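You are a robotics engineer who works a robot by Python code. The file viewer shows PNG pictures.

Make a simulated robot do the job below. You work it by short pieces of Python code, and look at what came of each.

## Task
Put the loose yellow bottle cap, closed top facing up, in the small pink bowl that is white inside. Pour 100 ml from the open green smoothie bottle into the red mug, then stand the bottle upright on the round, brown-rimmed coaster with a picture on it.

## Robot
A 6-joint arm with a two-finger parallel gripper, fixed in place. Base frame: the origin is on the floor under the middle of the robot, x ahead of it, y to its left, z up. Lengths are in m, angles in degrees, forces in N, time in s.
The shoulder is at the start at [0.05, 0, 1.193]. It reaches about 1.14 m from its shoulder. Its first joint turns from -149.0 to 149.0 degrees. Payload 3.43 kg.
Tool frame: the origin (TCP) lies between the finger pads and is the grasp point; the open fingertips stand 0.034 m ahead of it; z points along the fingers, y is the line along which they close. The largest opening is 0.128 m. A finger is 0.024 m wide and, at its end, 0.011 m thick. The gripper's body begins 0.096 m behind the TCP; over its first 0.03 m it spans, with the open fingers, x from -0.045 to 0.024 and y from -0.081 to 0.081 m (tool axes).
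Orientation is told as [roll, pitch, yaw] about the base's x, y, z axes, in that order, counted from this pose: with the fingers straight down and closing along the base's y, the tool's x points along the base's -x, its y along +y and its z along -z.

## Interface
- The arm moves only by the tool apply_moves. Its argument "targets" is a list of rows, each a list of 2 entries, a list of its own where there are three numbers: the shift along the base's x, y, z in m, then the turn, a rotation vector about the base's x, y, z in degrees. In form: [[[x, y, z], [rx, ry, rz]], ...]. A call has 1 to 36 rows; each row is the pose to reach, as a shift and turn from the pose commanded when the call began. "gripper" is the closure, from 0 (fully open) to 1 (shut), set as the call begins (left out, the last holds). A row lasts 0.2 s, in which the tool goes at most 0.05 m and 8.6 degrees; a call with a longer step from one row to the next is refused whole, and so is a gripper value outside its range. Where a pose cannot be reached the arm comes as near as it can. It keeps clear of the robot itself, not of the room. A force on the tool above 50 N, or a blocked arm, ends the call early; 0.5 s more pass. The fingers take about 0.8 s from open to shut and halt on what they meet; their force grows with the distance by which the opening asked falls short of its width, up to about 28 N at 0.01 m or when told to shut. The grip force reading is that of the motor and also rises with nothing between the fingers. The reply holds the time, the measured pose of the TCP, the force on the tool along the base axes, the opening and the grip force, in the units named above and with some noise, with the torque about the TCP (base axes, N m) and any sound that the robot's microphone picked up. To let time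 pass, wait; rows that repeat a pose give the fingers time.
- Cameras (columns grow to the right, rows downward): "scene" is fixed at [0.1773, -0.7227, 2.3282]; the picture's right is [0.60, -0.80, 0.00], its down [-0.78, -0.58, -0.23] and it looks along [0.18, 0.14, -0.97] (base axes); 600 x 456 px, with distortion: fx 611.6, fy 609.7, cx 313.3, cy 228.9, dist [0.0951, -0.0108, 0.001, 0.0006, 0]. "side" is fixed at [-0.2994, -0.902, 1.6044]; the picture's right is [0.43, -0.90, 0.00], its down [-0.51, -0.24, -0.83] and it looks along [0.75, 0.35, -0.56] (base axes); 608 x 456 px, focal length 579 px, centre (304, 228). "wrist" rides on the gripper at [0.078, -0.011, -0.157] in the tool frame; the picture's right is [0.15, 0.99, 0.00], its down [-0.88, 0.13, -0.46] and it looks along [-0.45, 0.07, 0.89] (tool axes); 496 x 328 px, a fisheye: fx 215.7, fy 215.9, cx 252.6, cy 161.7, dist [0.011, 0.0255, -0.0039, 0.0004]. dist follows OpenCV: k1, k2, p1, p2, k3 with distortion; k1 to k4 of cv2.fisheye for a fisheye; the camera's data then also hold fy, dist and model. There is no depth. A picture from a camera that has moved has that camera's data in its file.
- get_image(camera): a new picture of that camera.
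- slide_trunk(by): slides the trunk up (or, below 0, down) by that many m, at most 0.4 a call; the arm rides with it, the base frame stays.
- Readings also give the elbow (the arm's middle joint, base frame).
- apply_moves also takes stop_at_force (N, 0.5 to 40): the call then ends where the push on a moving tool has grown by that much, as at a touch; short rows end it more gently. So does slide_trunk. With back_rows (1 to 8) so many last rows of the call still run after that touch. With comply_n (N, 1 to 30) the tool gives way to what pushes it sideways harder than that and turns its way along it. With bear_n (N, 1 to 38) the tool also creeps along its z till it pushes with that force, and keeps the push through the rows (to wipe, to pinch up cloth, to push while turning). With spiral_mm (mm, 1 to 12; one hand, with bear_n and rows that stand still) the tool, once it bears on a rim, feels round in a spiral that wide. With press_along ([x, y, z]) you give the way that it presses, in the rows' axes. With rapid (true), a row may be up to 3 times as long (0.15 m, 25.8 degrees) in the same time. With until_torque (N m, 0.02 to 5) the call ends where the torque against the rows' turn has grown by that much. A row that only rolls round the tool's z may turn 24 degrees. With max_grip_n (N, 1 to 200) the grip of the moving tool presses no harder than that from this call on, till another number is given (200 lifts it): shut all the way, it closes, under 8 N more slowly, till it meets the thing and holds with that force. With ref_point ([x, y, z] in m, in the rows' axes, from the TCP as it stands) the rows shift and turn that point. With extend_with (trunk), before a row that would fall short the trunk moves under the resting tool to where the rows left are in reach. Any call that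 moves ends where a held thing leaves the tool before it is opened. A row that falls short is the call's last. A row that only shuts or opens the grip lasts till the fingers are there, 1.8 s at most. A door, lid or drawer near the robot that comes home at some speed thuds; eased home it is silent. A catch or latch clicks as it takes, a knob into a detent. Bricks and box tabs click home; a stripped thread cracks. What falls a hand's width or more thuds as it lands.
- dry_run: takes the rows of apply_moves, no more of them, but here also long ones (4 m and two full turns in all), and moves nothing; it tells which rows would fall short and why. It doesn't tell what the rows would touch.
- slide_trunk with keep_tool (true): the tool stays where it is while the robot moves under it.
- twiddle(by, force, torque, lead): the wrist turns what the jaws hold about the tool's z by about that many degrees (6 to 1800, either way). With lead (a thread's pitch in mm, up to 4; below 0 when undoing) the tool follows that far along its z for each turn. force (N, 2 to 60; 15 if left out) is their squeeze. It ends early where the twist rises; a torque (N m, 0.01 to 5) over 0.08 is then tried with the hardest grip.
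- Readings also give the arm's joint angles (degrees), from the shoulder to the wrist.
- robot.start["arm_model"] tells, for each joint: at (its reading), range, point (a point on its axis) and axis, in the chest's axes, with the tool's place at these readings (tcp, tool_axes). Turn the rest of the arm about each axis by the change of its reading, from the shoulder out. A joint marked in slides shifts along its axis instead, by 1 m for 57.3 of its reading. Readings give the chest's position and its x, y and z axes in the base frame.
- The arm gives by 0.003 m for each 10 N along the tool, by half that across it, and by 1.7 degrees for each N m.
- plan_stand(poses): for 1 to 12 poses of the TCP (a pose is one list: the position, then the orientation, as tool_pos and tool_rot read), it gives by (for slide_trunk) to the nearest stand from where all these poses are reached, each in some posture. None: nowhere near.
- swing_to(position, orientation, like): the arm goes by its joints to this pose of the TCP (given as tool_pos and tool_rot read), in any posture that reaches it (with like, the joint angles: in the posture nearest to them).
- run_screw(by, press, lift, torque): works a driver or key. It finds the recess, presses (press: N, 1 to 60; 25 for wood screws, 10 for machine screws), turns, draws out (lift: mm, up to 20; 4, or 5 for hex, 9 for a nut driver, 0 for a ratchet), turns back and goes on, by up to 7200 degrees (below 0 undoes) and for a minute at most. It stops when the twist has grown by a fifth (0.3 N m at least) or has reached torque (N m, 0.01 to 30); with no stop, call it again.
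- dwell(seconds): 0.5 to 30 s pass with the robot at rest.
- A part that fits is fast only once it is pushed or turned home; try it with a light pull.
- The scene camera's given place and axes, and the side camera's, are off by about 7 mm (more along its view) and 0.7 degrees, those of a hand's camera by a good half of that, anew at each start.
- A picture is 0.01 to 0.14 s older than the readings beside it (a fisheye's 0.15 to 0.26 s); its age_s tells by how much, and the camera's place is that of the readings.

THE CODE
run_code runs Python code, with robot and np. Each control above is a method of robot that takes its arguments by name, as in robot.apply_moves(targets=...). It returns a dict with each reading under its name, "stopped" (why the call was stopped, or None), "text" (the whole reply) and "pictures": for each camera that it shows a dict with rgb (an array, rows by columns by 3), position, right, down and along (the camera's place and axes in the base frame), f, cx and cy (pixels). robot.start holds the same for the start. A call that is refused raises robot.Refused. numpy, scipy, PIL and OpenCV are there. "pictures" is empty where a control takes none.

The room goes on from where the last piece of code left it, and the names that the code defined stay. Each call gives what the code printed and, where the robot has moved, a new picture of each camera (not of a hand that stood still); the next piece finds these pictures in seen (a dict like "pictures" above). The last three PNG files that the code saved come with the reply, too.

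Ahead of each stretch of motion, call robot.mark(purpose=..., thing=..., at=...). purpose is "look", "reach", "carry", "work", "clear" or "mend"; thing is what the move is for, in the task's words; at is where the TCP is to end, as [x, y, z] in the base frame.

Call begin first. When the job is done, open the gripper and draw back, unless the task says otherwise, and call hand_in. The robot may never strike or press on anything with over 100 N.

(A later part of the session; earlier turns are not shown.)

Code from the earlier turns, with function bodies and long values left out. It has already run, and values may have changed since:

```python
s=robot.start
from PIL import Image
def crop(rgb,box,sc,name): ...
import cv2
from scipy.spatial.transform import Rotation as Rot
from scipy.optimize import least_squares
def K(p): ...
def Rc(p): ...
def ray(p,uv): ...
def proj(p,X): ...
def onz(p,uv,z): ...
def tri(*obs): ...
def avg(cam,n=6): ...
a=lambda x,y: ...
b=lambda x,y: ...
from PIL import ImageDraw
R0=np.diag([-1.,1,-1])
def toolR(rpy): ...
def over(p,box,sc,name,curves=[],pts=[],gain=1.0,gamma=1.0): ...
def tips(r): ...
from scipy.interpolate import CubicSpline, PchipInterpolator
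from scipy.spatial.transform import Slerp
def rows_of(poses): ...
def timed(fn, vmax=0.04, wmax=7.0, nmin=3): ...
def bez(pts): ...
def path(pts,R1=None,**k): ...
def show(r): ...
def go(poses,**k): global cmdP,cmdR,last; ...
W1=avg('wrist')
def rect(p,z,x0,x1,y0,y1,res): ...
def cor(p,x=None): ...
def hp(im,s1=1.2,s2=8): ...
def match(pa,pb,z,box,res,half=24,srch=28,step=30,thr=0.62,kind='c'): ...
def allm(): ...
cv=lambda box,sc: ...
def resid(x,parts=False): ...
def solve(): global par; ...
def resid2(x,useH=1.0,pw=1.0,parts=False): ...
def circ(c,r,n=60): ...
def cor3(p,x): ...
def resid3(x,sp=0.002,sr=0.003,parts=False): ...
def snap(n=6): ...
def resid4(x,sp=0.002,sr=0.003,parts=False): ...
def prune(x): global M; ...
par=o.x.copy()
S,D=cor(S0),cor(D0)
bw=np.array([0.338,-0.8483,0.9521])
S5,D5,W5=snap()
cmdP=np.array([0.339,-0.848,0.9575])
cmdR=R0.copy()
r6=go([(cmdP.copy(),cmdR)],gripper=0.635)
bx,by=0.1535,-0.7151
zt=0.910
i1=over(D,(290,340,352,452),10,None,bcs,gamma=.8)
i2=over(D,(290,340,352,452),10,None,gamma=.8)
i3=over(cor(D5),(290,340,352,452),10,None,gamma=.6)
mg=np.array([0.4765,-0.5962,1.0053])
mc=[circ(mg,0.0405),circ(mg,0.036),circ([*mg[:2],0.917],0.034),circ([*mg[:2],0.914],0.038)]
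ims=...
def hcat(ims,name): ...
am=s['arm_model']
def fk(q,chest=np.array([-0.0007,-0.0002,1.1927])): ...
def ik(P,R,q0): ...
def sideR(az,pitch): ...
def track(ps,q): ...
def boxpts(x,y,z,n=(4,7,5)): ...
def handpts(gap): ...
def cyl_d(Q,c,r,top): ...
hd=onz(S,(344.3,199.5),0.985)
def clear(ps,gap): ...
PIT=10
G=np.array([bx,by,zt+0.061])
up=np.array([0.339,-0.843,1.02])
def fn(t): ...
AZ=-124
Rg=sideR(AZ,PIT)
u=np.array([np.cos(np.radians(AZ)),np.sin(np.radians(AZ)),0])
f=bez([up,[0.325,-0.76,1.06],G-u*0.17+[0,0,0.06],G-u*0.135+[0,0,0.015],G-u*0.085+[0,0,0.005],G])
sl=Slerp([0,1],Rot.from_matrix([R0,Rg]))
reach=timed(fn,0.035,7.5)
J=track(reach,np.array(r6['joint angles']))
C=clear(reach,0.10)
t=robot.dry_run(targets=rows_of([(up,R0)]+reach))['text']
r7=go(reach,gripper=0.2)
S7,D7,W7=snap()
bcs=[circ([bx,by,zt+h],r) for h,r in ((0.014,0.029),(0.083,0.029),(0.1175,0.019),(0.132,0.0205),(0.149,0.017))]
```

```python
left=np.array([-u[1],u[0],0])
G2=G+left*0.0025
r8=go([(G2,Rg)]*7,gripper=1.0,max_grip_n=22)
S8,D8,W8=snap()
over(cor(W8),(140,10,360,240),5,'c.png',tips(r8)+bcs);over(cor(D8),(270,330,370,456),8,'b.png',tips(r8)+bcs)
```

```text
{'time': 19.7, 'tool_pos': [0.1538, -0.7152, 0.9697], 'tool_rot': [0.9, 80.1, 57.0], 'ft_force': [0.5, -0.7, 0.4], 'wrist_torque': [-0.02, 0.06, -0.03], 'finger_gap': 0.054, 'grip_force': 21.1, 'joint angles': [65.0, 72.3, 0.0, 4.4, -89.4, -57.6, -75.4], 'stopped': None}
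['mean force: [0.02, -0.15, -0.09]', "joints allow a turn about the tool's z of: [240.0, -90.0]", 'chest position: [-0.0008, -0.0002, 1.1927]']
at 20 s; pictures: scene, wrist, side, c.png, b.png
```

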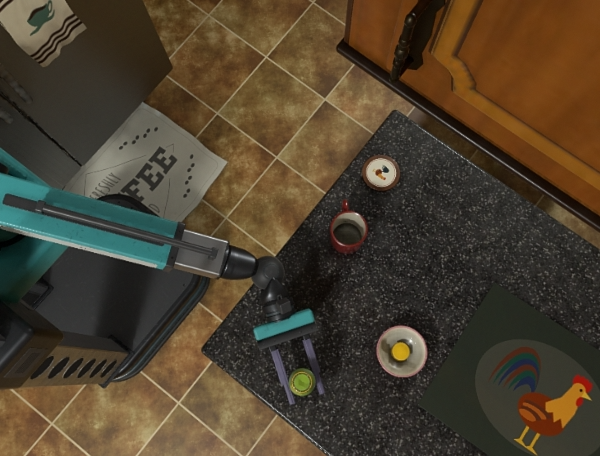

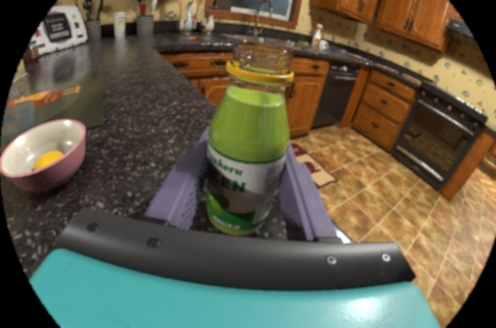

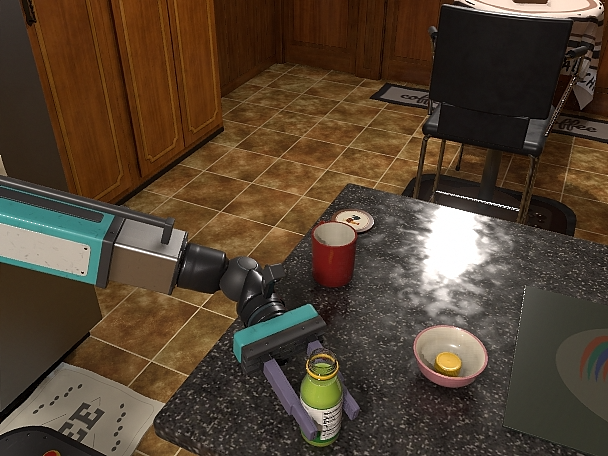

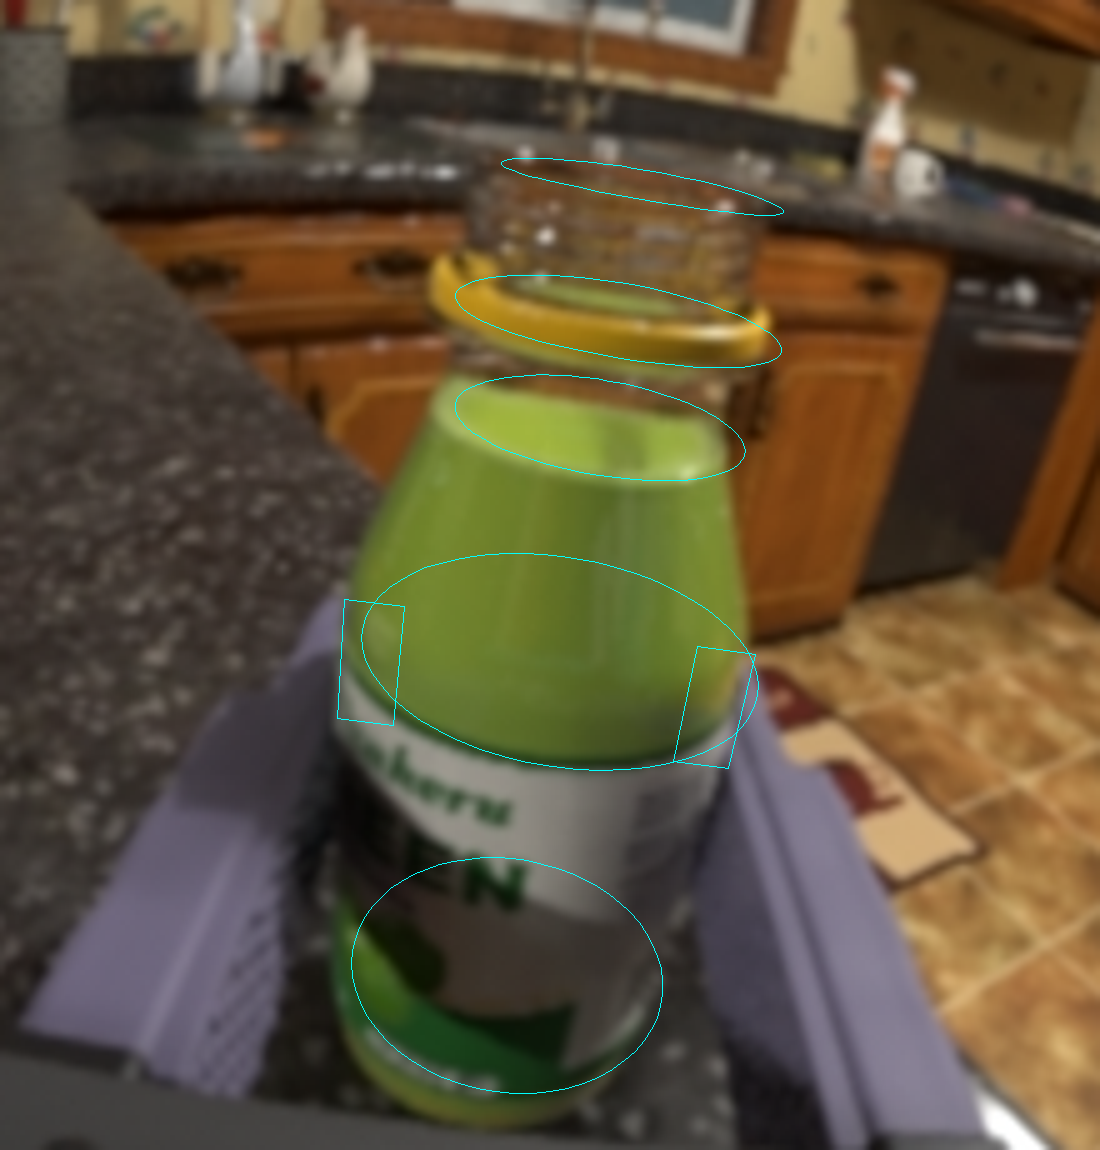

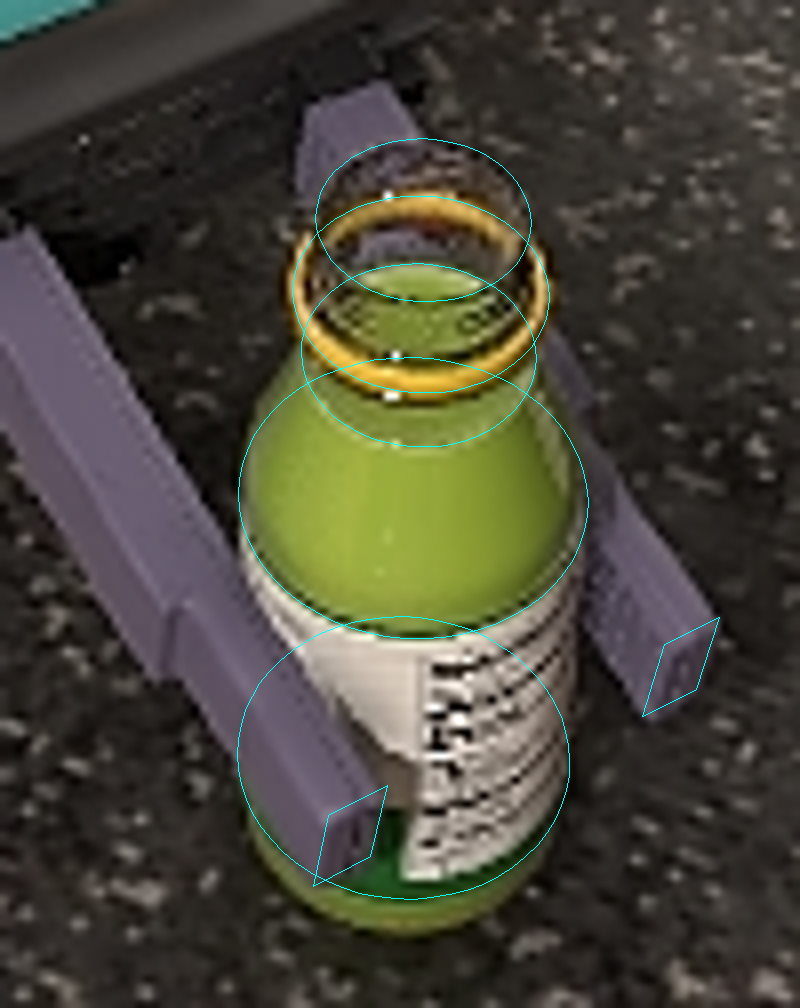

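```python
Wc=cor(W7); w7=cv((140,10),5)
# bottle axis as the wrist camera sees it: shift laterally to fit
def silmap(p,c,hs,rs,sg):
    v=p['position'][:2]-np.array(c);d=np.linalg.norm(v);v=v/d;n=np.array([-v[1],v[0]])*sg
    H,Rr=np.meshgrid(hs,rs,indexing='ij');ca=Rr/d;sa=np.sqrt(1-ca**2)
    X=np.stack([c[0]+Rr*(ca*v[0]+sa*n[0]),c[1]+Rr*(ca*v[1]+sa*n[1]),zt+H],-1)
    uv=proj(p,X.reshape(-1,3)).reshape(*H.shape,2).astype(np.float32)
    return cv2.remap(np.asarray(p['rgb'],np.float32),uv[...,0],uv[...,1],cv2.INTER_CUBIC)
hs=np.arange(0.16,-0.01,-0.0002);rs=np.arange(0,0.04,0.0002)
def silimg(p,c):
    im=np.hstack([silmap(p,c,hs,rs,-1)[:,::-1],silmap(p,c,hs,rs,1)]);I=Image.fromarray((255*(np.clip(im,0,255)/255)**.7).astype(np.uint8));d=ImageDraw.Draw(I)
    for h in range(0,160,10): y=(0.16-h/1000)/0.0002;d.line([(0,y),(15,y)],fill='cyan');d.text((16,y-5),str(h),fill='cyan')
    return I,im
c7=np.array([bx,by])+left[:2]*0.002
I1,m1=silimg(Wc,c7);I2,m2=silimg(cor(D5),(bx,by));hcat([I1,I2],'a.png')
for m in (m1,m2):
    g=m[...,1]-0.5*(m[...,0]+m[...,2]);row=[]
    for h in np.arange(0.084,0.124,0.003):
        j=int(round((0.16-h)/0.0002));q=g[j-2:j+3].mean(0);i=np.where(q>0.45*np.median(q[130:270]))[0];row.append((round(h*1000),round((i[-1]-i[0])*0.1,1)))
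    print(row)
over(Wc,(195,190,275,240),12,'b.png',gamma=.7)
```

```text
[(84, np.float64(27.4)), (87, np.float64(27.2)), (90, np.float64(27.5)), (93, np.float64(27.6)), (96, np.float64(26.9)), (99, np.float64(26.0)), (102, np.float64(24.9)), (105, np.float64(23.7)), (108, np.float64(22.4)), (111, np.float64(21.2)), (114, np.float64(19.8)), (117, np.float64(18.8)), (120, np.float64(18.2)), (123, np.float64(18.5))]
[(84, np.float64(26.2)), (87, np.float64(26.0)), (90, np.float64(25.7)), (93, np.float64(25.3)), (96, np.float64(25.2)), (99, np.float64(24.8)), (102, np.float64(23.6)), (105, np.float64(23.1)), (108, np.float64(23.6)), (111, np.float64(21.7)), (114, np.float64(20.6)), (117, np.float64(19.9)), (120, np.float64(18.8)), (123, np.float64(18.1))]
at 20 s; pictures: a.png, b.png
```

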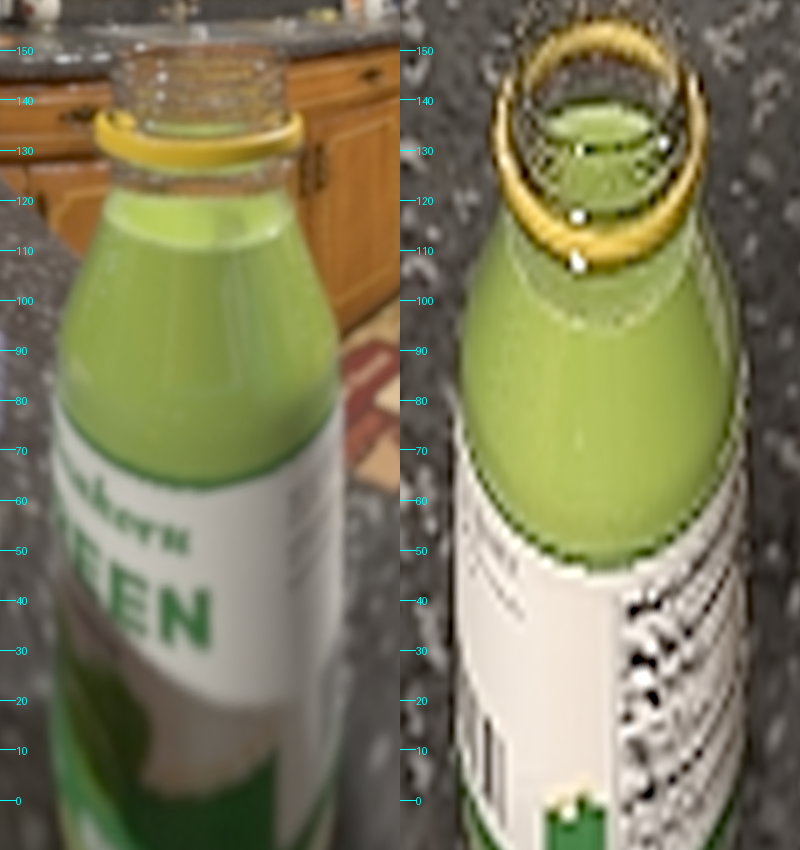

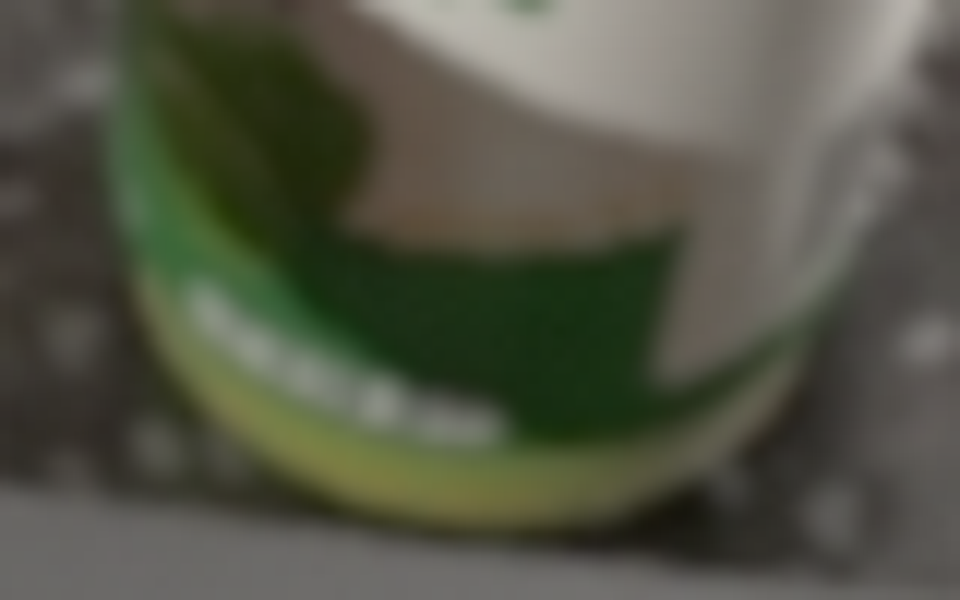

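```python
ph=np.array([3,5,9,88,96,102,108,114,117,124,130,149.5])/1000;pr=np.array([23,25.8,27.2,27.2,26.2,24.5,22.2,19.8,18.6,16.5,15.8,15.8])/1000
hh=np.linspace(ph[0],ph[-1],600)
def vol(th,lev,sc=1.0):
    # volume under plane: h cos - x sin < lev (x toward the low side)
    r=np.interp(hh,ph,pr)*sc;t=np.radians(max(th,1e-3));x0=np.clip((hh*np.cos(t)-lev)/np.sin(t)/r,-1,1)
    return np.trapezoid(r*r*(np.arccos(x0)-x0*np.sqrt(1-x0*x0)),hh)*1e6
def keep(th,head=0,sc=1.0): t=np.radians(th);return vol(th,ph[-1]*np.cos(t)-pr[-1]*sc*np.sin(t)+head,sc)
V0=vol(0,0.1172);print(V0)
for th in (40,45,50,55,58,60,62,65,68,70,72,74,76,77,78,79,80,82,84,86): print(th,[round(V0-keep(th,h),1) for h in(0,0.001,0.002,0.004)])
HG=0.060  # grip height on the bottle
po=np.array([[0,25],[5,28.5],[88,29],[96,28],[108,23.7],[124,18],[129,18],[130,21.3],[135,21.3],[136,18.5],[149.5,17.5]])/1000
def bpts(n=24):
    h=np.linspace(0,0.1495,76);r=np.interp(h,po[:,0],po[:,1]);a=np.linspace(0,2*np.pi,n,endpoint=False)
    return np.c_[(r[:,None]*np.cos(a)).ravel(),(r[:,None]*np.sin(a)).ravel(),np.repeat(h,n)]
BP=bpts()
def Rb(az,th): return Rot.from_euler('ZY',[az,th],degrees=True).as_matrix()   # bottle axes: x to the low side, z along it
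LIP=np.array([0.0165,0,0.1495-HG])
def pourpose(az,th,back,above):
    uu=np.array([np.cos(np.radians(az)),np.sin(np.radians(az)),0]);lip=np.array([mg[0],mg[1],1.006+above])-uu*back
    return lip-Rb(az,th)@LIP,sideR(az,PIT+th)
T_tb=sideR(0,PIT).T@Rb(0,0)
def bworld(P,R): return (BP-[0,0,HG])@(R@T_tb).T+P
hpts=np.array([[*(mg[:2]+(hd[:2]-mg[:2])*k),z] for k in np.linspace(.55,.92,6) for z in (0.992,0.98,0.96)])
def bclear(P,R):
    Q=bworld(P,R);Hh=handpts(0.057)@R.T+P;A=np.vstack([Q,Hh])
    return [cyl_d(Q,mg,.0415,1.006),cyl_d(Hh,mg,.0415,1.006),np.linalg.norm(A[:,None]-hpts,axis=2).min()-0.008,A[:,2].min()-zt]
q=np.array(r8['joint angles'])
for az in (-95,-105):
  for th,back,above in ((0,0.07,0.09),(20,0.045,0.06),(35,0.025,0.045),(45,0.016,0.038),(55,0.014,0.028),(60,0.014,0.025),(70,0.014,0.019),(80,0.014,0.016)):
    P,R=pourpose(az,th,back,above);print(az,th,P,np.round(bclear(P,R),3),ik(P,R,q).round(0))
```

```text
248.40965109609706
40 [np.float64(-16.4), np.float64(-17.5), np.float64(-18.5), np.float64(-20.4)]
45 [np.float64(-14.2), np.float64(-15.4), np.float64(-16.5), np.float64(-18.7)]
50 [np.float64(-10.8), np.float64(-12.3), np.float64(-13.8), np.float64(-16.5)]
55 [np.float64(-5.0), np.float64(-7.1), np.float64(-9.1), np.float64(-12.8)]
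58 [np.float64(0.1), np.float64(-2.4), np.float64(-4.8), np.float64(-9.3)]
60 [np.float64(4.1), np.float64(1.4), np.float64(-1.2), np.float64(-6.2)]
62 [np.float64(8.9), np.float64(5.9), np.float64(3.0), np.float64(-2.5)]
65 [np.float64(17.7), np.float64(14.2), np.float64(10.8), np.float64(4.4)]
68 [np.float64(29.1), np.float64(25.0), np.float64(21.0), np.float64(13.4)]
70 [np.float64(38.8), np.float64(34.2), np.float64(29.7), np.float64(21.1)]
72 [np.float64(50.6), np.float64(45.4), np.float64(40.3), np.float64(30.6)]
74 [np.float64(65.4), np.float64(59.6), np.float64(53.8), np.float64(42.6)]
76 [np.float64(82.9), np.float64(76.6), np.float64(70.2), np.float64(57.8)]
77 [np.float64(92.2), np.float64(85.7), np.float64(79.3), np.float64(66.4)]
78 [np.float64(101.7), np.float64(95.2), np.float64(88.6), np.float64(75.5)]
79 [np.float64(111.3), np.float64(104.8), np.float64(98.2), np.float64(84.9)]
80 [np.float64(121.1), np.float64(114.5), np.float64(107.9), np.float64(94.4)]
82 [np.float64(140.6), np.float64(134.1), np.float64(127.5), np.float64(114.0)]
84 [np.float64(159.9), np.float64(153.5), np.float64(147.0), np.float64(133.7)]
86 [np.float64(178.5), np.float64(172.5), np.float64(166.2), np.float64(153.2)]
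-95 0 [ 0.484  -0.51    1.0065] [ 0.016  0.018 -0.002  0.037] [ 30.  75.   0.   2. -86. -63. -78.]
-95 20 [ 0.4844 -0.5054  0.9875] [ 0.012  0.021 -0.002  0.013] [ 33.  81.   0.   2. -60. -62. -97.]
-95 35 [ 0.4843 -0.5067  0.9871] [0.003 0.023 0.003 0.014] [  37.   87.    0.    2.  -41.  -66. -111.]
-95 45 [ 0.4844 -0.5056  0.9924] [0.001 0.026 0.006 0.022] [  39.   90.    0.    3.  -30.  -71. -119.]
-95 55 [ 0.4849 -0.4998  0.9962] [0.001 0.036 0.015 0.031] [  42.   93.    0.    4.  -20.  -78. -125.]
-95 60 [ 0.4852 -0.4968  1.0005] [0.003 0.04  0.018 0.038] [  43.   94.    0.    5.  -16.  -81. -127.]
-95 70 [ 0.4855 -0.4928  1.0099] [0.004 0.049 0.021 0.055] [  46.   95.    0.    6.   -8.  -89. -131.]
-95 80 [ 0.4857 -0.4916  1.0227] [0.007 0.056 0.022 0.075] [  48.   97.    0.    8.    0.  -97. -133.]
-105 0 [ 0.4989 -0.5126  1.0065] [ 0.016  0.018 -0.002  0.037] [ 29.  76.   0.   5. -83. -75. -78.]
-105 20 [ 0.5001 -0.5082  0.9875] [ 0.012  0.021 -0.003  0.013] [ 31.  82.   0.   4. -61. -72. -91.]
-105 35 [ 0.4998 -0.5094  0.9871] [0.003 0.023 0.002 0.014] [  35.   87.    0.    5.  -44.  -74. -102.]
-105 45 [ 0.5    -0.5083  0.9924] [0.001 0.026 0.004 0.022] [  37.   90.    0.    5.  -33.  -77. -109.]
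-105 55 [ 0.5015 -0.5027  0.9962] [0.001 0.036 0.007 0.031] [  40.   92.    0.    6.  -23.  -82. -114.]
-105 60 [ 0.5023 -0.4998  1.0005] [0.003 0.04  0.009 0.038] [  41.   94.    0.    7.  -18.  -85. -116.]
-105 70 [ 0.5034 -0.496   1.0099] [0.004 0.049 0.012 0.055] [  44.   95.    0.    8.   -9.  -90. -120.]
-105 80 [ 0.5037 -0.4948  1.0227] [0.007 0.056 0.017 0.075] [  47.   96.    0.    9.    0.  -96. -122.]
at 20 s; pictures: none, as the robot has not moved
```

```python
PAZ=-91
fb_=PchipInterpolator([45,58,70,78,84],[0.011,0.010,0.011,0.012,0.012]);fa_=PchipInterpolator([45,58,70,78,84],[0.049,0.034,0.025,0.021,0.020])
pp=lambda th:pourpose(PAZ,th,float(fb_(th)),float(fa_(th)))
for th in (45,50,55,60,65,70,75,78,80): print(th,pp(th)[0],np.round(bclear(*pp(th)),3),ik(*pp(th),q).round(0))
Pe,Re=pp(45)
fc=bez([cmdP,cmdP+[0,0,0.09],[0.28,-0.63,1.08],[0.43,-0.515,1.08],Pe])
ss=lambda x:(lambda y:y*y*(3-2*y))(np.clip(x,0,1))
def fn(t): return fc(t),sideR(AZ+(PAZ-AZ)*np.clip((t-0.2)/0.8,0,1)**1.6,PIT+45*np.clip((t-0.3)/0.7,0,1)**1.5)
carry=timed(fn,0.03,5);J=track(carry,q)
print(np.c_[np.array([p for p,_ in carry]),[bclear(*p) for p in carry],J[:,3]].round(3))
print(robot.dry_run(targets=rows_of(carry+[pp(t) for t in (55,65,75,80)]))['text'])
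```

```text
45 [ 0.478  -0.5103  1.0034] [0.001 0.022 0.001 0.033] [  41.   91.    0.    3.  -28.  -70. -125.]
50 [ 0.4781 -0.5067  1.0037] [0.002 0.027 0.007 0.036] [  42.   92.    0.    3.  -23.  -73. -128.]
55 [ 0.4781 -0.5034  1.0051] [0.003 0.032 0.012 0.04 ] [  43.   93.    0.    4.  -19.  -77. -130.]
60 [ 0.4782 -0.5004  1.0078] [0.004 0.037 0.017 0.046] [  44.   94.    0.    5.  -15.  -81. -132.]
65 [ 0.4782 -0.4977  1.0114] [0.005 0.042 0.023 0.053] [  45.   95.    0.    5.  -11.  -85. -134.]
70 [ 0.4783 -0.4955  1.0159] [0.007 0.046 0.026 0.061] [  46.   96.    0.    6.   -7.  -89. -136.]
75 [ 0.4783 -0.4937  1.0209] [0.008 0.051 0.027 0.069] [  48.   97.    0.    7.   -3.  -93. -137.]
78 [ 0.4783 -0.4932  1.0245] [0.01  0.053 0.027 0.075] [  48.   97.    0.    8.   -1.  -95. -138.]
80 [ 0.4783 -0.4932  1.0272] [0.01  0.054 0.027 0.08 ] [  49.   97.    0.    8.    0.  -97. -138.]
[[ 0.156 -0.716  0.977  0.272  0.113  0.156  0.007  4.309]
 [ 0.159 -0.714  0.993  0.269  0.112  0.155  0.023  4.01 ]
 [ 0.172 -0.705  1.017  0.254  0.106  0.151  0.047  3.543]
 [ 0.19  -0.692  1.033  0.232  0.092  0.147  0.063  3.142]
 [ 0.211 -0.677  1.045  0.207  0.074  0.14   0.075  2.681]
 [ 0.233 -0.661  1.053  0.181  0.063  0.122  0.083  2.215]
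 [ 0.256 -0.645  1.059  0.154  0.06   0.11   0.088  1.791]
 [ 0.279 -0.629  1.062  0.127  0.054  0.104  0.09   1.435]
 [ 0.302 -0.613  1.064  0.101  0.054  0.096  0.091  1.158]
 [ 0.326 -0.597  1.065  0.077  0.06   0.09   0.091  0.963]
 [ 0.349 -0.581  1.063  0.056  0.06   0.091  0.089  0.855]
 [ 0.373 -0.565  1.06   0.039  0.037  0.094  0.086  0.838]
 [ 0.395 -0.551  1.056  0.029  0.021  0.072  0.081  0.913]
 [ 0.415 -0.539  1.05   0.024  0.014  0.048  0.075  1.067]
 [ 0.432 -0.529  1.042  0.022  0.005  0.029  0.068  1.289]
 [ 0.447 -0.521  1.034  0.019  0.013  0.02   0.06   1.574]
 [ 0.46  -0.515  1.024  0.015  0.006  0.011  0.051  1.924]
 [ 0.471 -0.512  1.013  0.008  0.015  0.001  0.042  2.342]
 [ 0.476 -0.51   1.006  0.003  0.02   0.002  0.035  2.629]
 [ 0.478 -0.51   1.003  0.001  0.022  0.001  0.033  2.73 ]]
every row is in reach
at 20 s; pictures: scene, wrist, side
```

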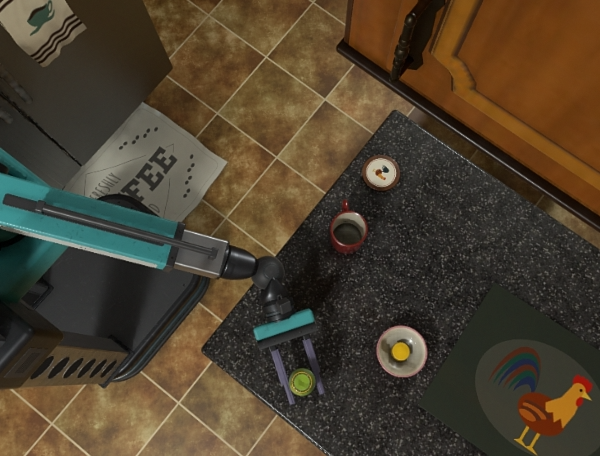

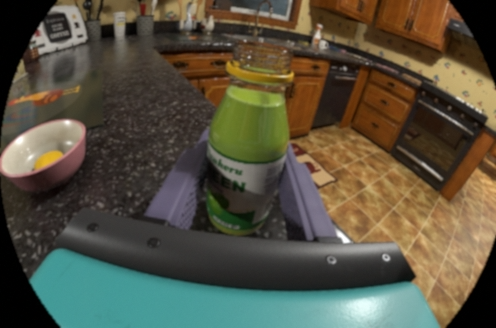

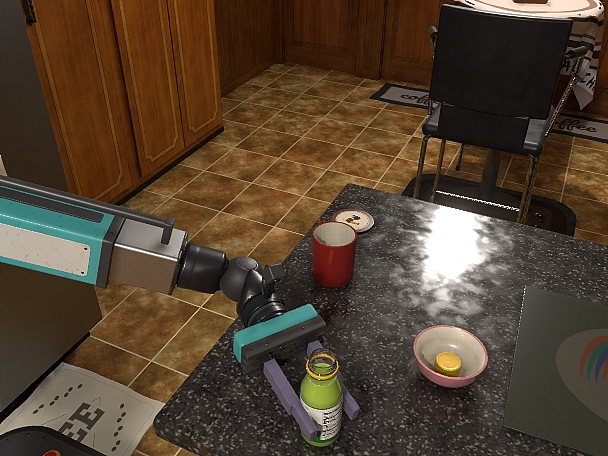

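```python
fb_=PchipInterpolator([45,58,70,78,84],[0.022,0.015,0.014,0.014,0.014]);fa_=PchipInterpolator([45,58,70,78,84],[0.060,0.038,0.027,0.021,0.019])
for th in (45,50,55,60,65,70,75,78,80): print(th,pp(th)[0],np.round(bclear(*pp(th)),3),ik(*pp(th),q).round(0))
Pe,Re=pp(48)
fc=bez([cmdP,cmdP+[0,0,0.09],[0.29,-0.63,1.085],[0.455,-0.505,1.095],Pe])
def fn(t): return fc(t),sideR(AZ+(PAZ-AZ)*np.clip((t-0.2)/0.8,0,1)**1.6,PIT+48*np.clip((t-0.3)/0.7,0,1)**1.5)
carry=timed(fn,0.03,5);J=track(carry,q)
print(np.c_[np.array([p for p,_ in carry]),[bclear(*p) for p in carry],J[:,3]].round(3))
print(robot.dry_run(targets=rows_of(carry+[pp(t) for t in (55,65,75,80)]))['text'])
```

```text
45 [ 0.4782 -0.4993  1.0144] [0.017 0.032 0.012 0.044] [  40.   92.    0.    2.  -28.  -71. -124.]
50 [ 0.4782 -0.4987  1.0113] [0.013 0.034 0.015 0.044] [  41.   93.    0.    3.  -23.  -74. -127.]
55 [ 0.4782 -0.4976  1.0101] [0.011 0.037 0.018 0.045] [  42.   94.    0.    4.  -19.  -77. -130.]
60 [ 0.4783 -0.4957  1.0113] [0.01  0.041 0.022 0.049] [  44.   95.    0.    4.  -15.  -81. -132.]
65 [ 0.4783 -0.4939  1.0142] [0.01  0.045 0.027 0.055] [  45.   96.    0.    5.  -11.  -85. -134.]
70 [ 0.4783 -0.4925  1.0179] [0.01  0.049 0.029 0.063] [  46.   96.    0.    6.   -7.  -89. -136.]
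75 [ 0.4783 -0.4915  1.0216] [0.01  0.053 0.027 0.07 ] [  48.   97.    0.    7.   -3.  -93. -137.]
78 [ 0.4783 -0.4912  1.0245] [0.011 0.055 0.027 0.075] [  48.   97.    0.    7.   -1.  -95. -137.]
80 [ 0.4783 -0.4912  1.0269] [0.011 0.056 0.026 0.079] [  49.   97.    0.    8.    0.  -97. -138.]
[[ 0.156 -0.716  0.977  0.272  0.113  0.156  0.007  4.304]
 [ 0.159 -0.714  0.994  0.268  0.111  0.154  0.024  3.998]
 [ 0.174 -0.705  1.018  0.252  0.105  0.15   0.048  3.543]
 [ 0.194 -0.691  1.036  0.228  0.089  0.145  0.066  3.167]
 [ 0.216 -0.676  1.048  0.202  0.071  0.136  0.078  2.741]
 [ 0.24  -0.66   1.057  0.174  0.061  0.118  0.086  2.314]
 [ 0.264 -0.643  1.063  0.146  0.058  0.106  0.092  1.932]
 [ 0.288 -0.627  1.068  0.118  0.054  0.101  0.096  1.621]
 [ 0.312 -0.61   1.071  0.092  0.058  0.094  0.098  1.389]
 [ 0.337 -0.593  1.072  0.068  0.067  0.091  0.098  1.238]
 [ 0.361 -0.576  1.072  0.047  0.058  0.096  0.098  1.169]
 [ 0.385 -0.559  1.07   0.033  0.038  0.085  0.095  1.184]
 [ 0.407 -0.544  1.066  0.028  0.031  0.066  0.091  1.274]
 [ 0.427 -0.53   1.06   0.029  0.024  0.045  0.085  1.42 ]
 [ 0.443 -0.52   1.053  0.031  0.018  0.033  0.079  1.612]
 [ 0.456 -0.511  1.044  0.031  0.023  0.026  0.071  1.845]
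 [ 0.467 -0.505  1.034  0.028  0.021  0.021  0.062  2.119]
 [ 0.474 -0.5    1.023  0.021  0.028  0.012  0.052  2.441]
 [ 0.477 -0.499  1.015  0.016  0.032  0.013  0.046  2.662]
 [ 0.478 -0.499  1.012  0.014  0.033  0.014  0.044  2.74 ]]
every row is in reach
at 20 s; pictures: scene, wrist, side
```

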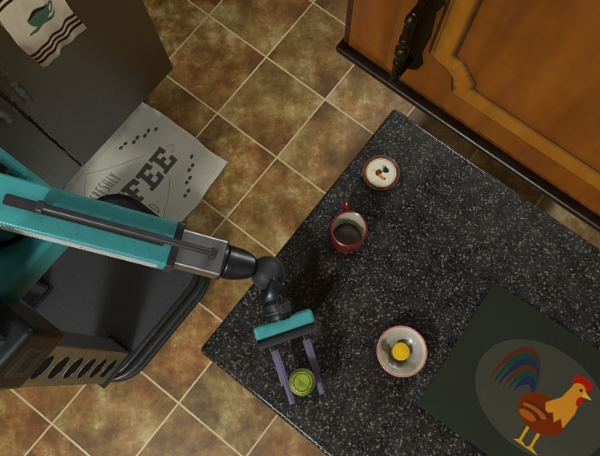

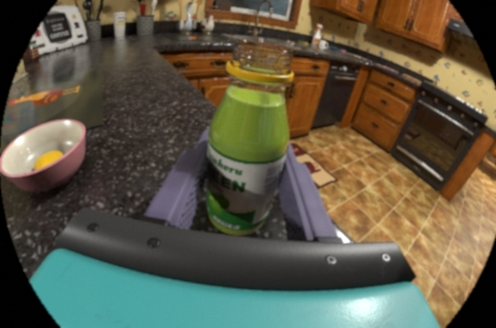

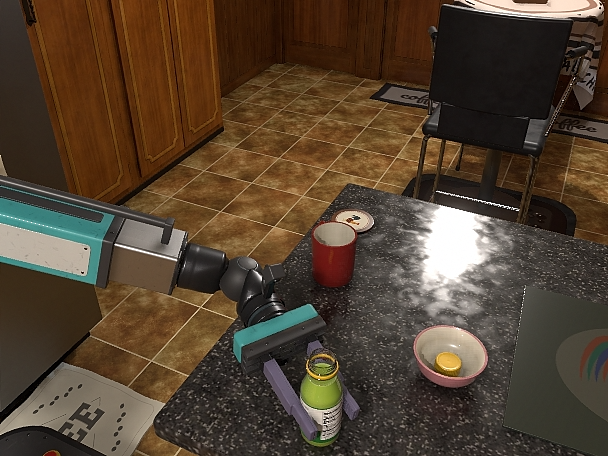

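```python
robot.mark(purpose='carry',thing='green smoothie bottle',at=list(Pe))
r9=go(carry)
wts=[]
for i in range(2):
    r9=robot.dwell(seconds=3);show(r9);wts.append(r9['mean force'])
S9,D9,W9=snap()
def bcurves(r,L=((0.014,0.029),(0.083,0.029),(0.132,0.0205),(0.149,0.017))):
    R=toolR(r['tool_rot'])@T_tb
    return [circ([0,0,h-HG],rr)@R.T+r['tool_pos'] for h,rr in L]
mc=[circ([*mg[:2],1.0055],0.0365)]
def look(r,Sx,Dx,Wx,extra=[]):
    over(cor(Wx),(150,0,350,240),5,'c.png',bcurves(r)+mc+extra);hcat([over(cor(Dx),(250,185,370,300),8,None,bcurves(r)+mc,gamma=.8),over(cor(Sx),(300,185,380,260),10,None,bcurves(r)[2:]+mc+extra,gamma=.7)],'b.png')
look(r9,S9,D9,W9)
```

```text
{'time': 24.0, 'tool_pos': [0.4775, -0.4975, 1.0116], 'tool_rot': [-0.3, 31.9, 89.0], 'ft_force': [0.1, 0.2, -4.0], 'wrist_torque': [0.0, -0.05, 0.04], 'finger_gap': 0.054, 'grip_force': 21.3, 'joint angles': [40.6, 92.8, 0.0, 2.6, -25.2, -72.5, -126.3], 'stopped': None}
["joints allow a turn about the tool's z of: [290.0, -40.0]", 'chest position: [-0.0005, -0.0004, 1.1927]']
{'time': 27.0, 'tool_pos': [0.4773, -0.4976, 1.0119], 'tool_rot': [-0.3, 32.1, 88.8], 'ft_force': [0.2, 0.1, -5.1], 'wrist_torque': [-0.03, -0.01, -0.01], 'finger_gap': 0.054, 'grip_force': 21.0, 'joint angles': [40.6, 92.8, 0.0, 2.6, -25.2, -72.6, -126.3], 'stopped': None}
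['mean force: [0.03, 0.03, -4.46]', 'chest position: [-0.0005, -0.0004, 1.1927]']
{'time': 30.0, 'tool_pos': [0.4773, -0.4976, 1.0119], 'tool_rot': [-0.3, 32.1, 88.8], 'ft_force': [-1.1, 0.7, -4.9], 'wrist_torque': [-0.02, -0.01, 0.0], 'finger_gap': 0.054, 'grip_force': 20.8, 'joint angles': [40.6, 92.8, 0.0, 2.6, -25.2, -72.6, -126.3], 'stopped': None}
['mean force: [0.15, -0.05, -4.67]', 'chest position: [-0.0005, -0.0004, 1.1927]']
at 30 s; pictures: scene, wrist, side, c.png, b.png
```

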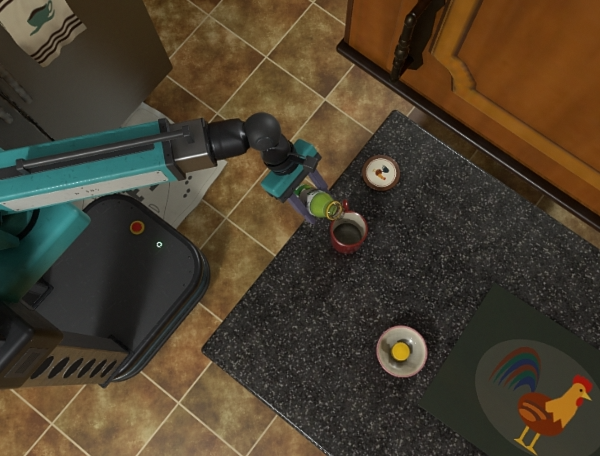

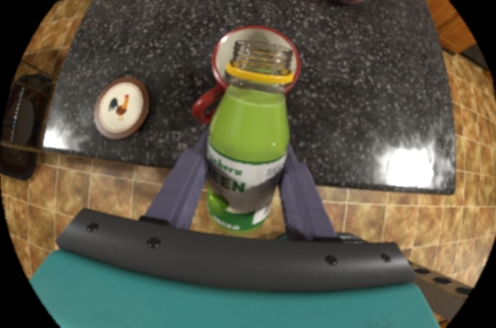

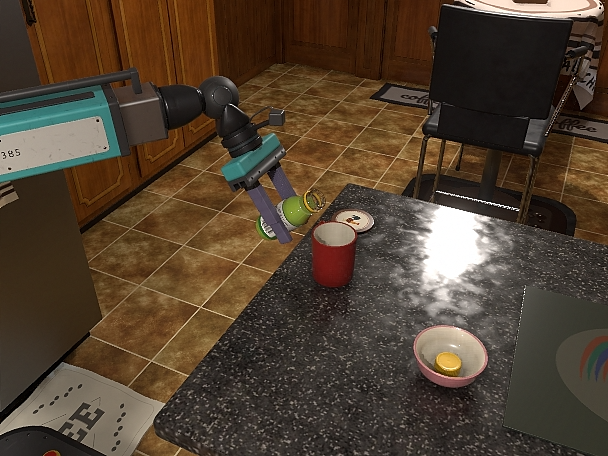

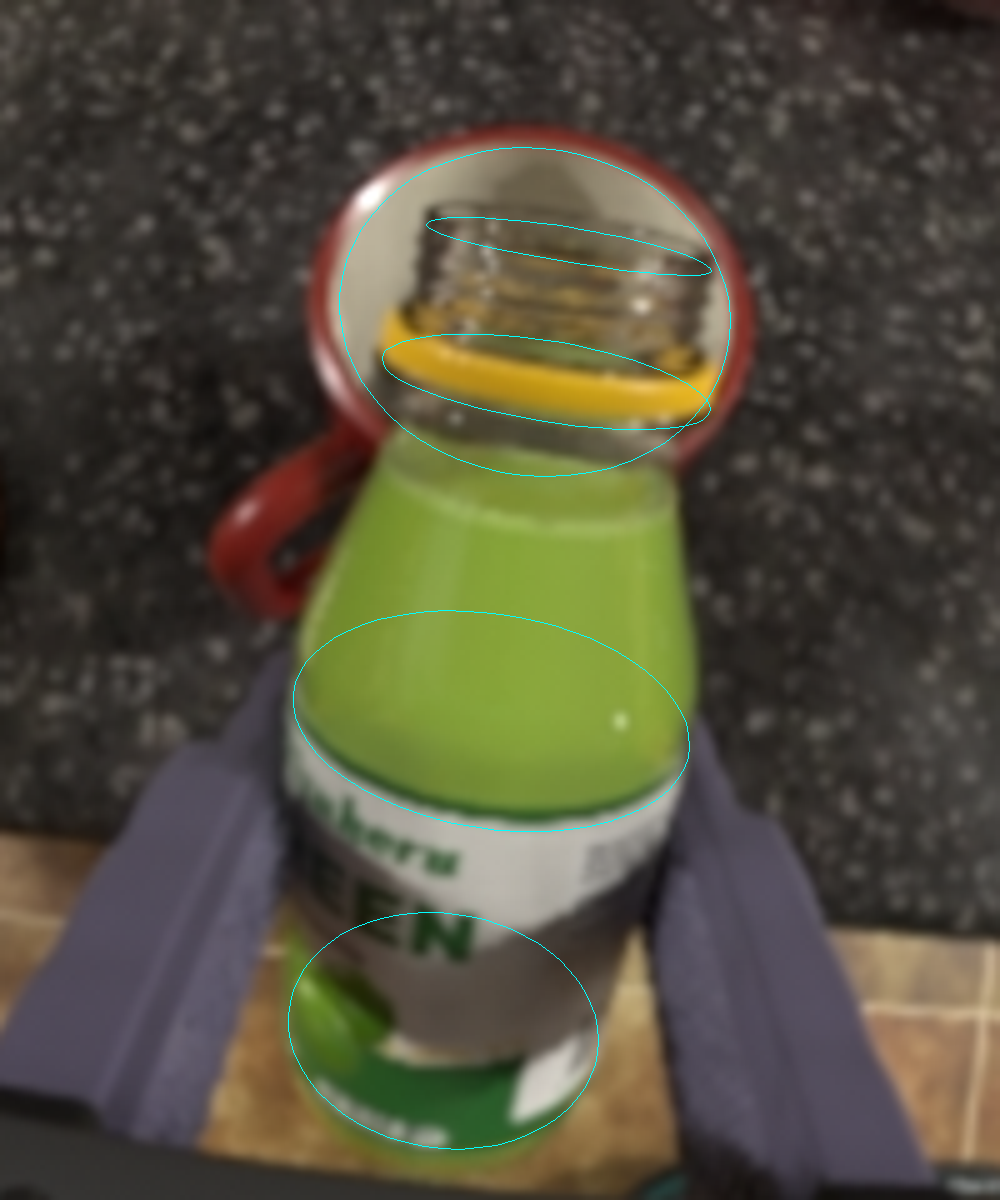

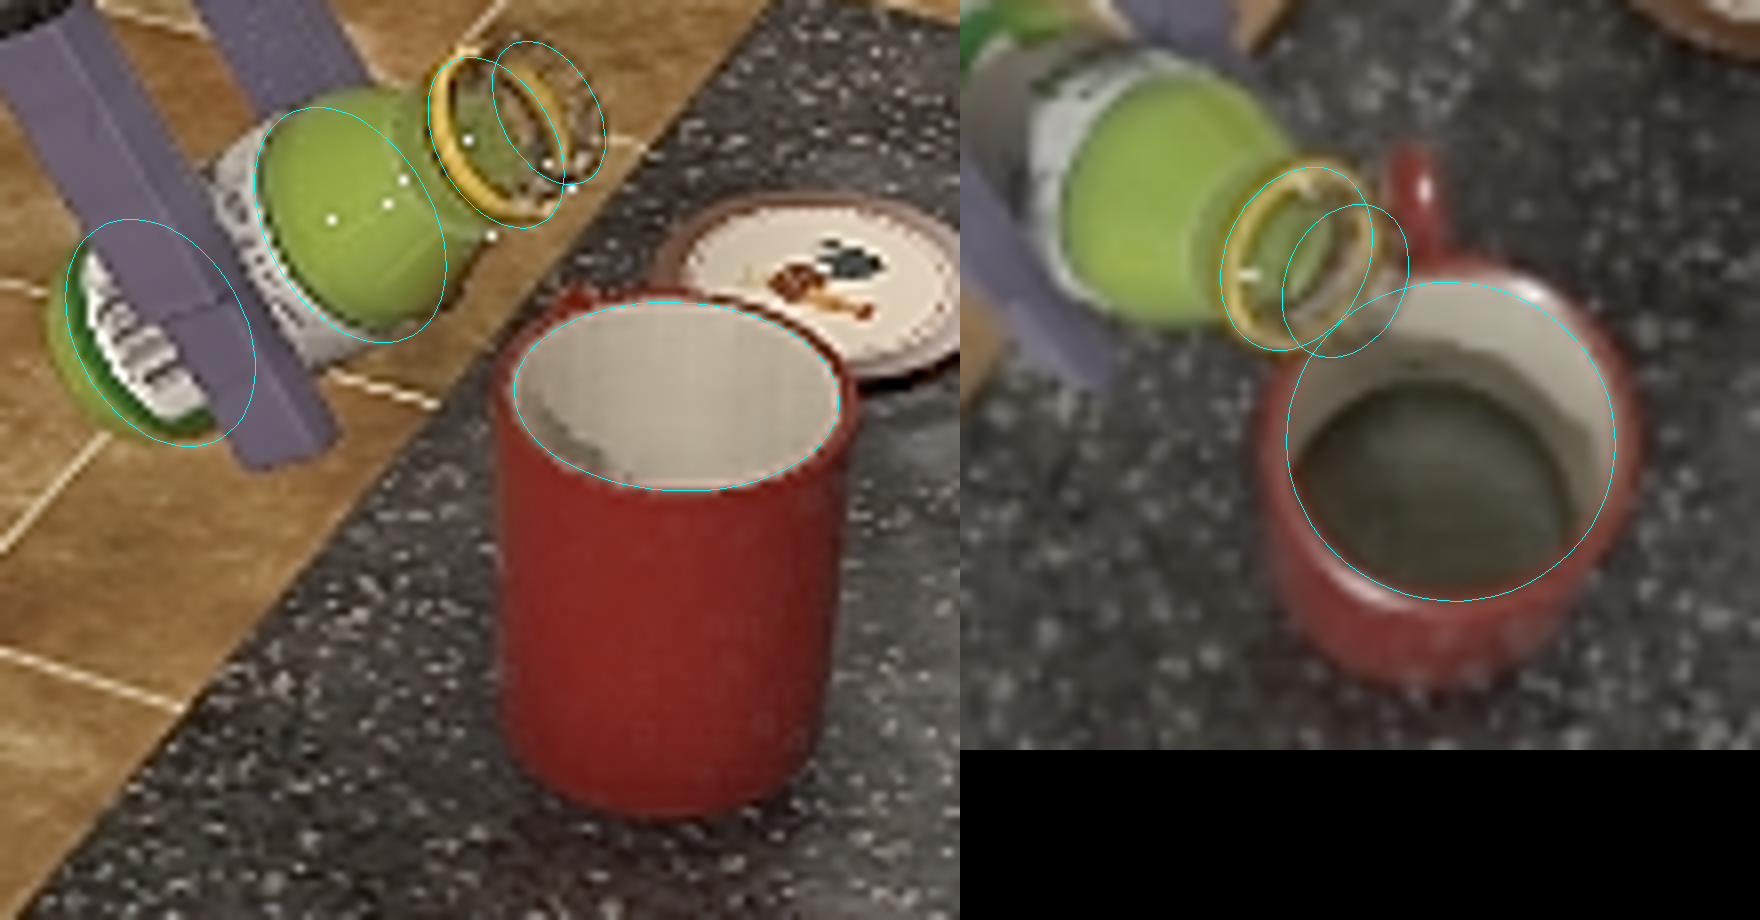

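```python
r=robot.dwell(seconds=10);show(r);F0=(np.array(wts).sum(0)*3+10*np.array(r['mean force']))/16;print('F0',F0)
ths=[49,51,53.5,56,58,59.8,61.4,62.8,64.1,65.3,66.4,67.4,68.3,69.2,70,70.7,71.4,72,72.6,73.2,73.7,74.2,74.6,75]
robot.mark(purpose='work',thing='pour from the green smoothie bottle into the red mug',at=list(pp(78)[0]))
r10=go([pp(t) for t in ths])
def snap1():
    out=[]
    for c in('scene','side','wrist'):
        p=dict(robot.get_image(camera=c)['pictures'][c]);p['name']=c;out.append(p)
    return out
S10,D10,W10=snap1();look(r10,S10,D10,W10)
```

```text
{'time': 40.0, 'tool_pos': [0.4773, -0.4976, 1.0119], 'tool_rot': [-0.3, 32.1, 88.8], 'ft_force': [-0.6, -0.7, -4.3], 'wrist_torque': [-0.01, -0.02, 0.0], 'finger_gap': 0.054, 'grip_force': 20.7, 'joint angles': [40.6, 92.8, 0.0, 2.6, -25.2, -72.6, -126.3], 'stopped': None}
['mean force: [0.02, -0.05, -4.56]', 'chest position: [-0.0005, -0.0004, 1.1927]']
F0 [ 0.0462 -0.035  -4.5619]
{'time': 45.2, 'tool_pos': [0.4789, -0.4906, 1.0212], 'tool_rot': [0.0, 5.0, 89.0], 'ft_force': [0.2, 0.1, -5.2], 'wrist_torque': [0.01, 0.03, -0.01], 'finger_gap': 0.054, 'grip_force': 20.7, 'joint angles': [47.6, 96.6, 0.0, 6.9, -3.4, -93.0, -137.0], 'stopped': None}
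["joints allow a turn about the tool's z of: [310.0, -30.0]", 'chest position: [-0.0005, -0.0004, 1.1927]']
at 45 s; pictures: scene, wrist, side, c.png, b.png
```

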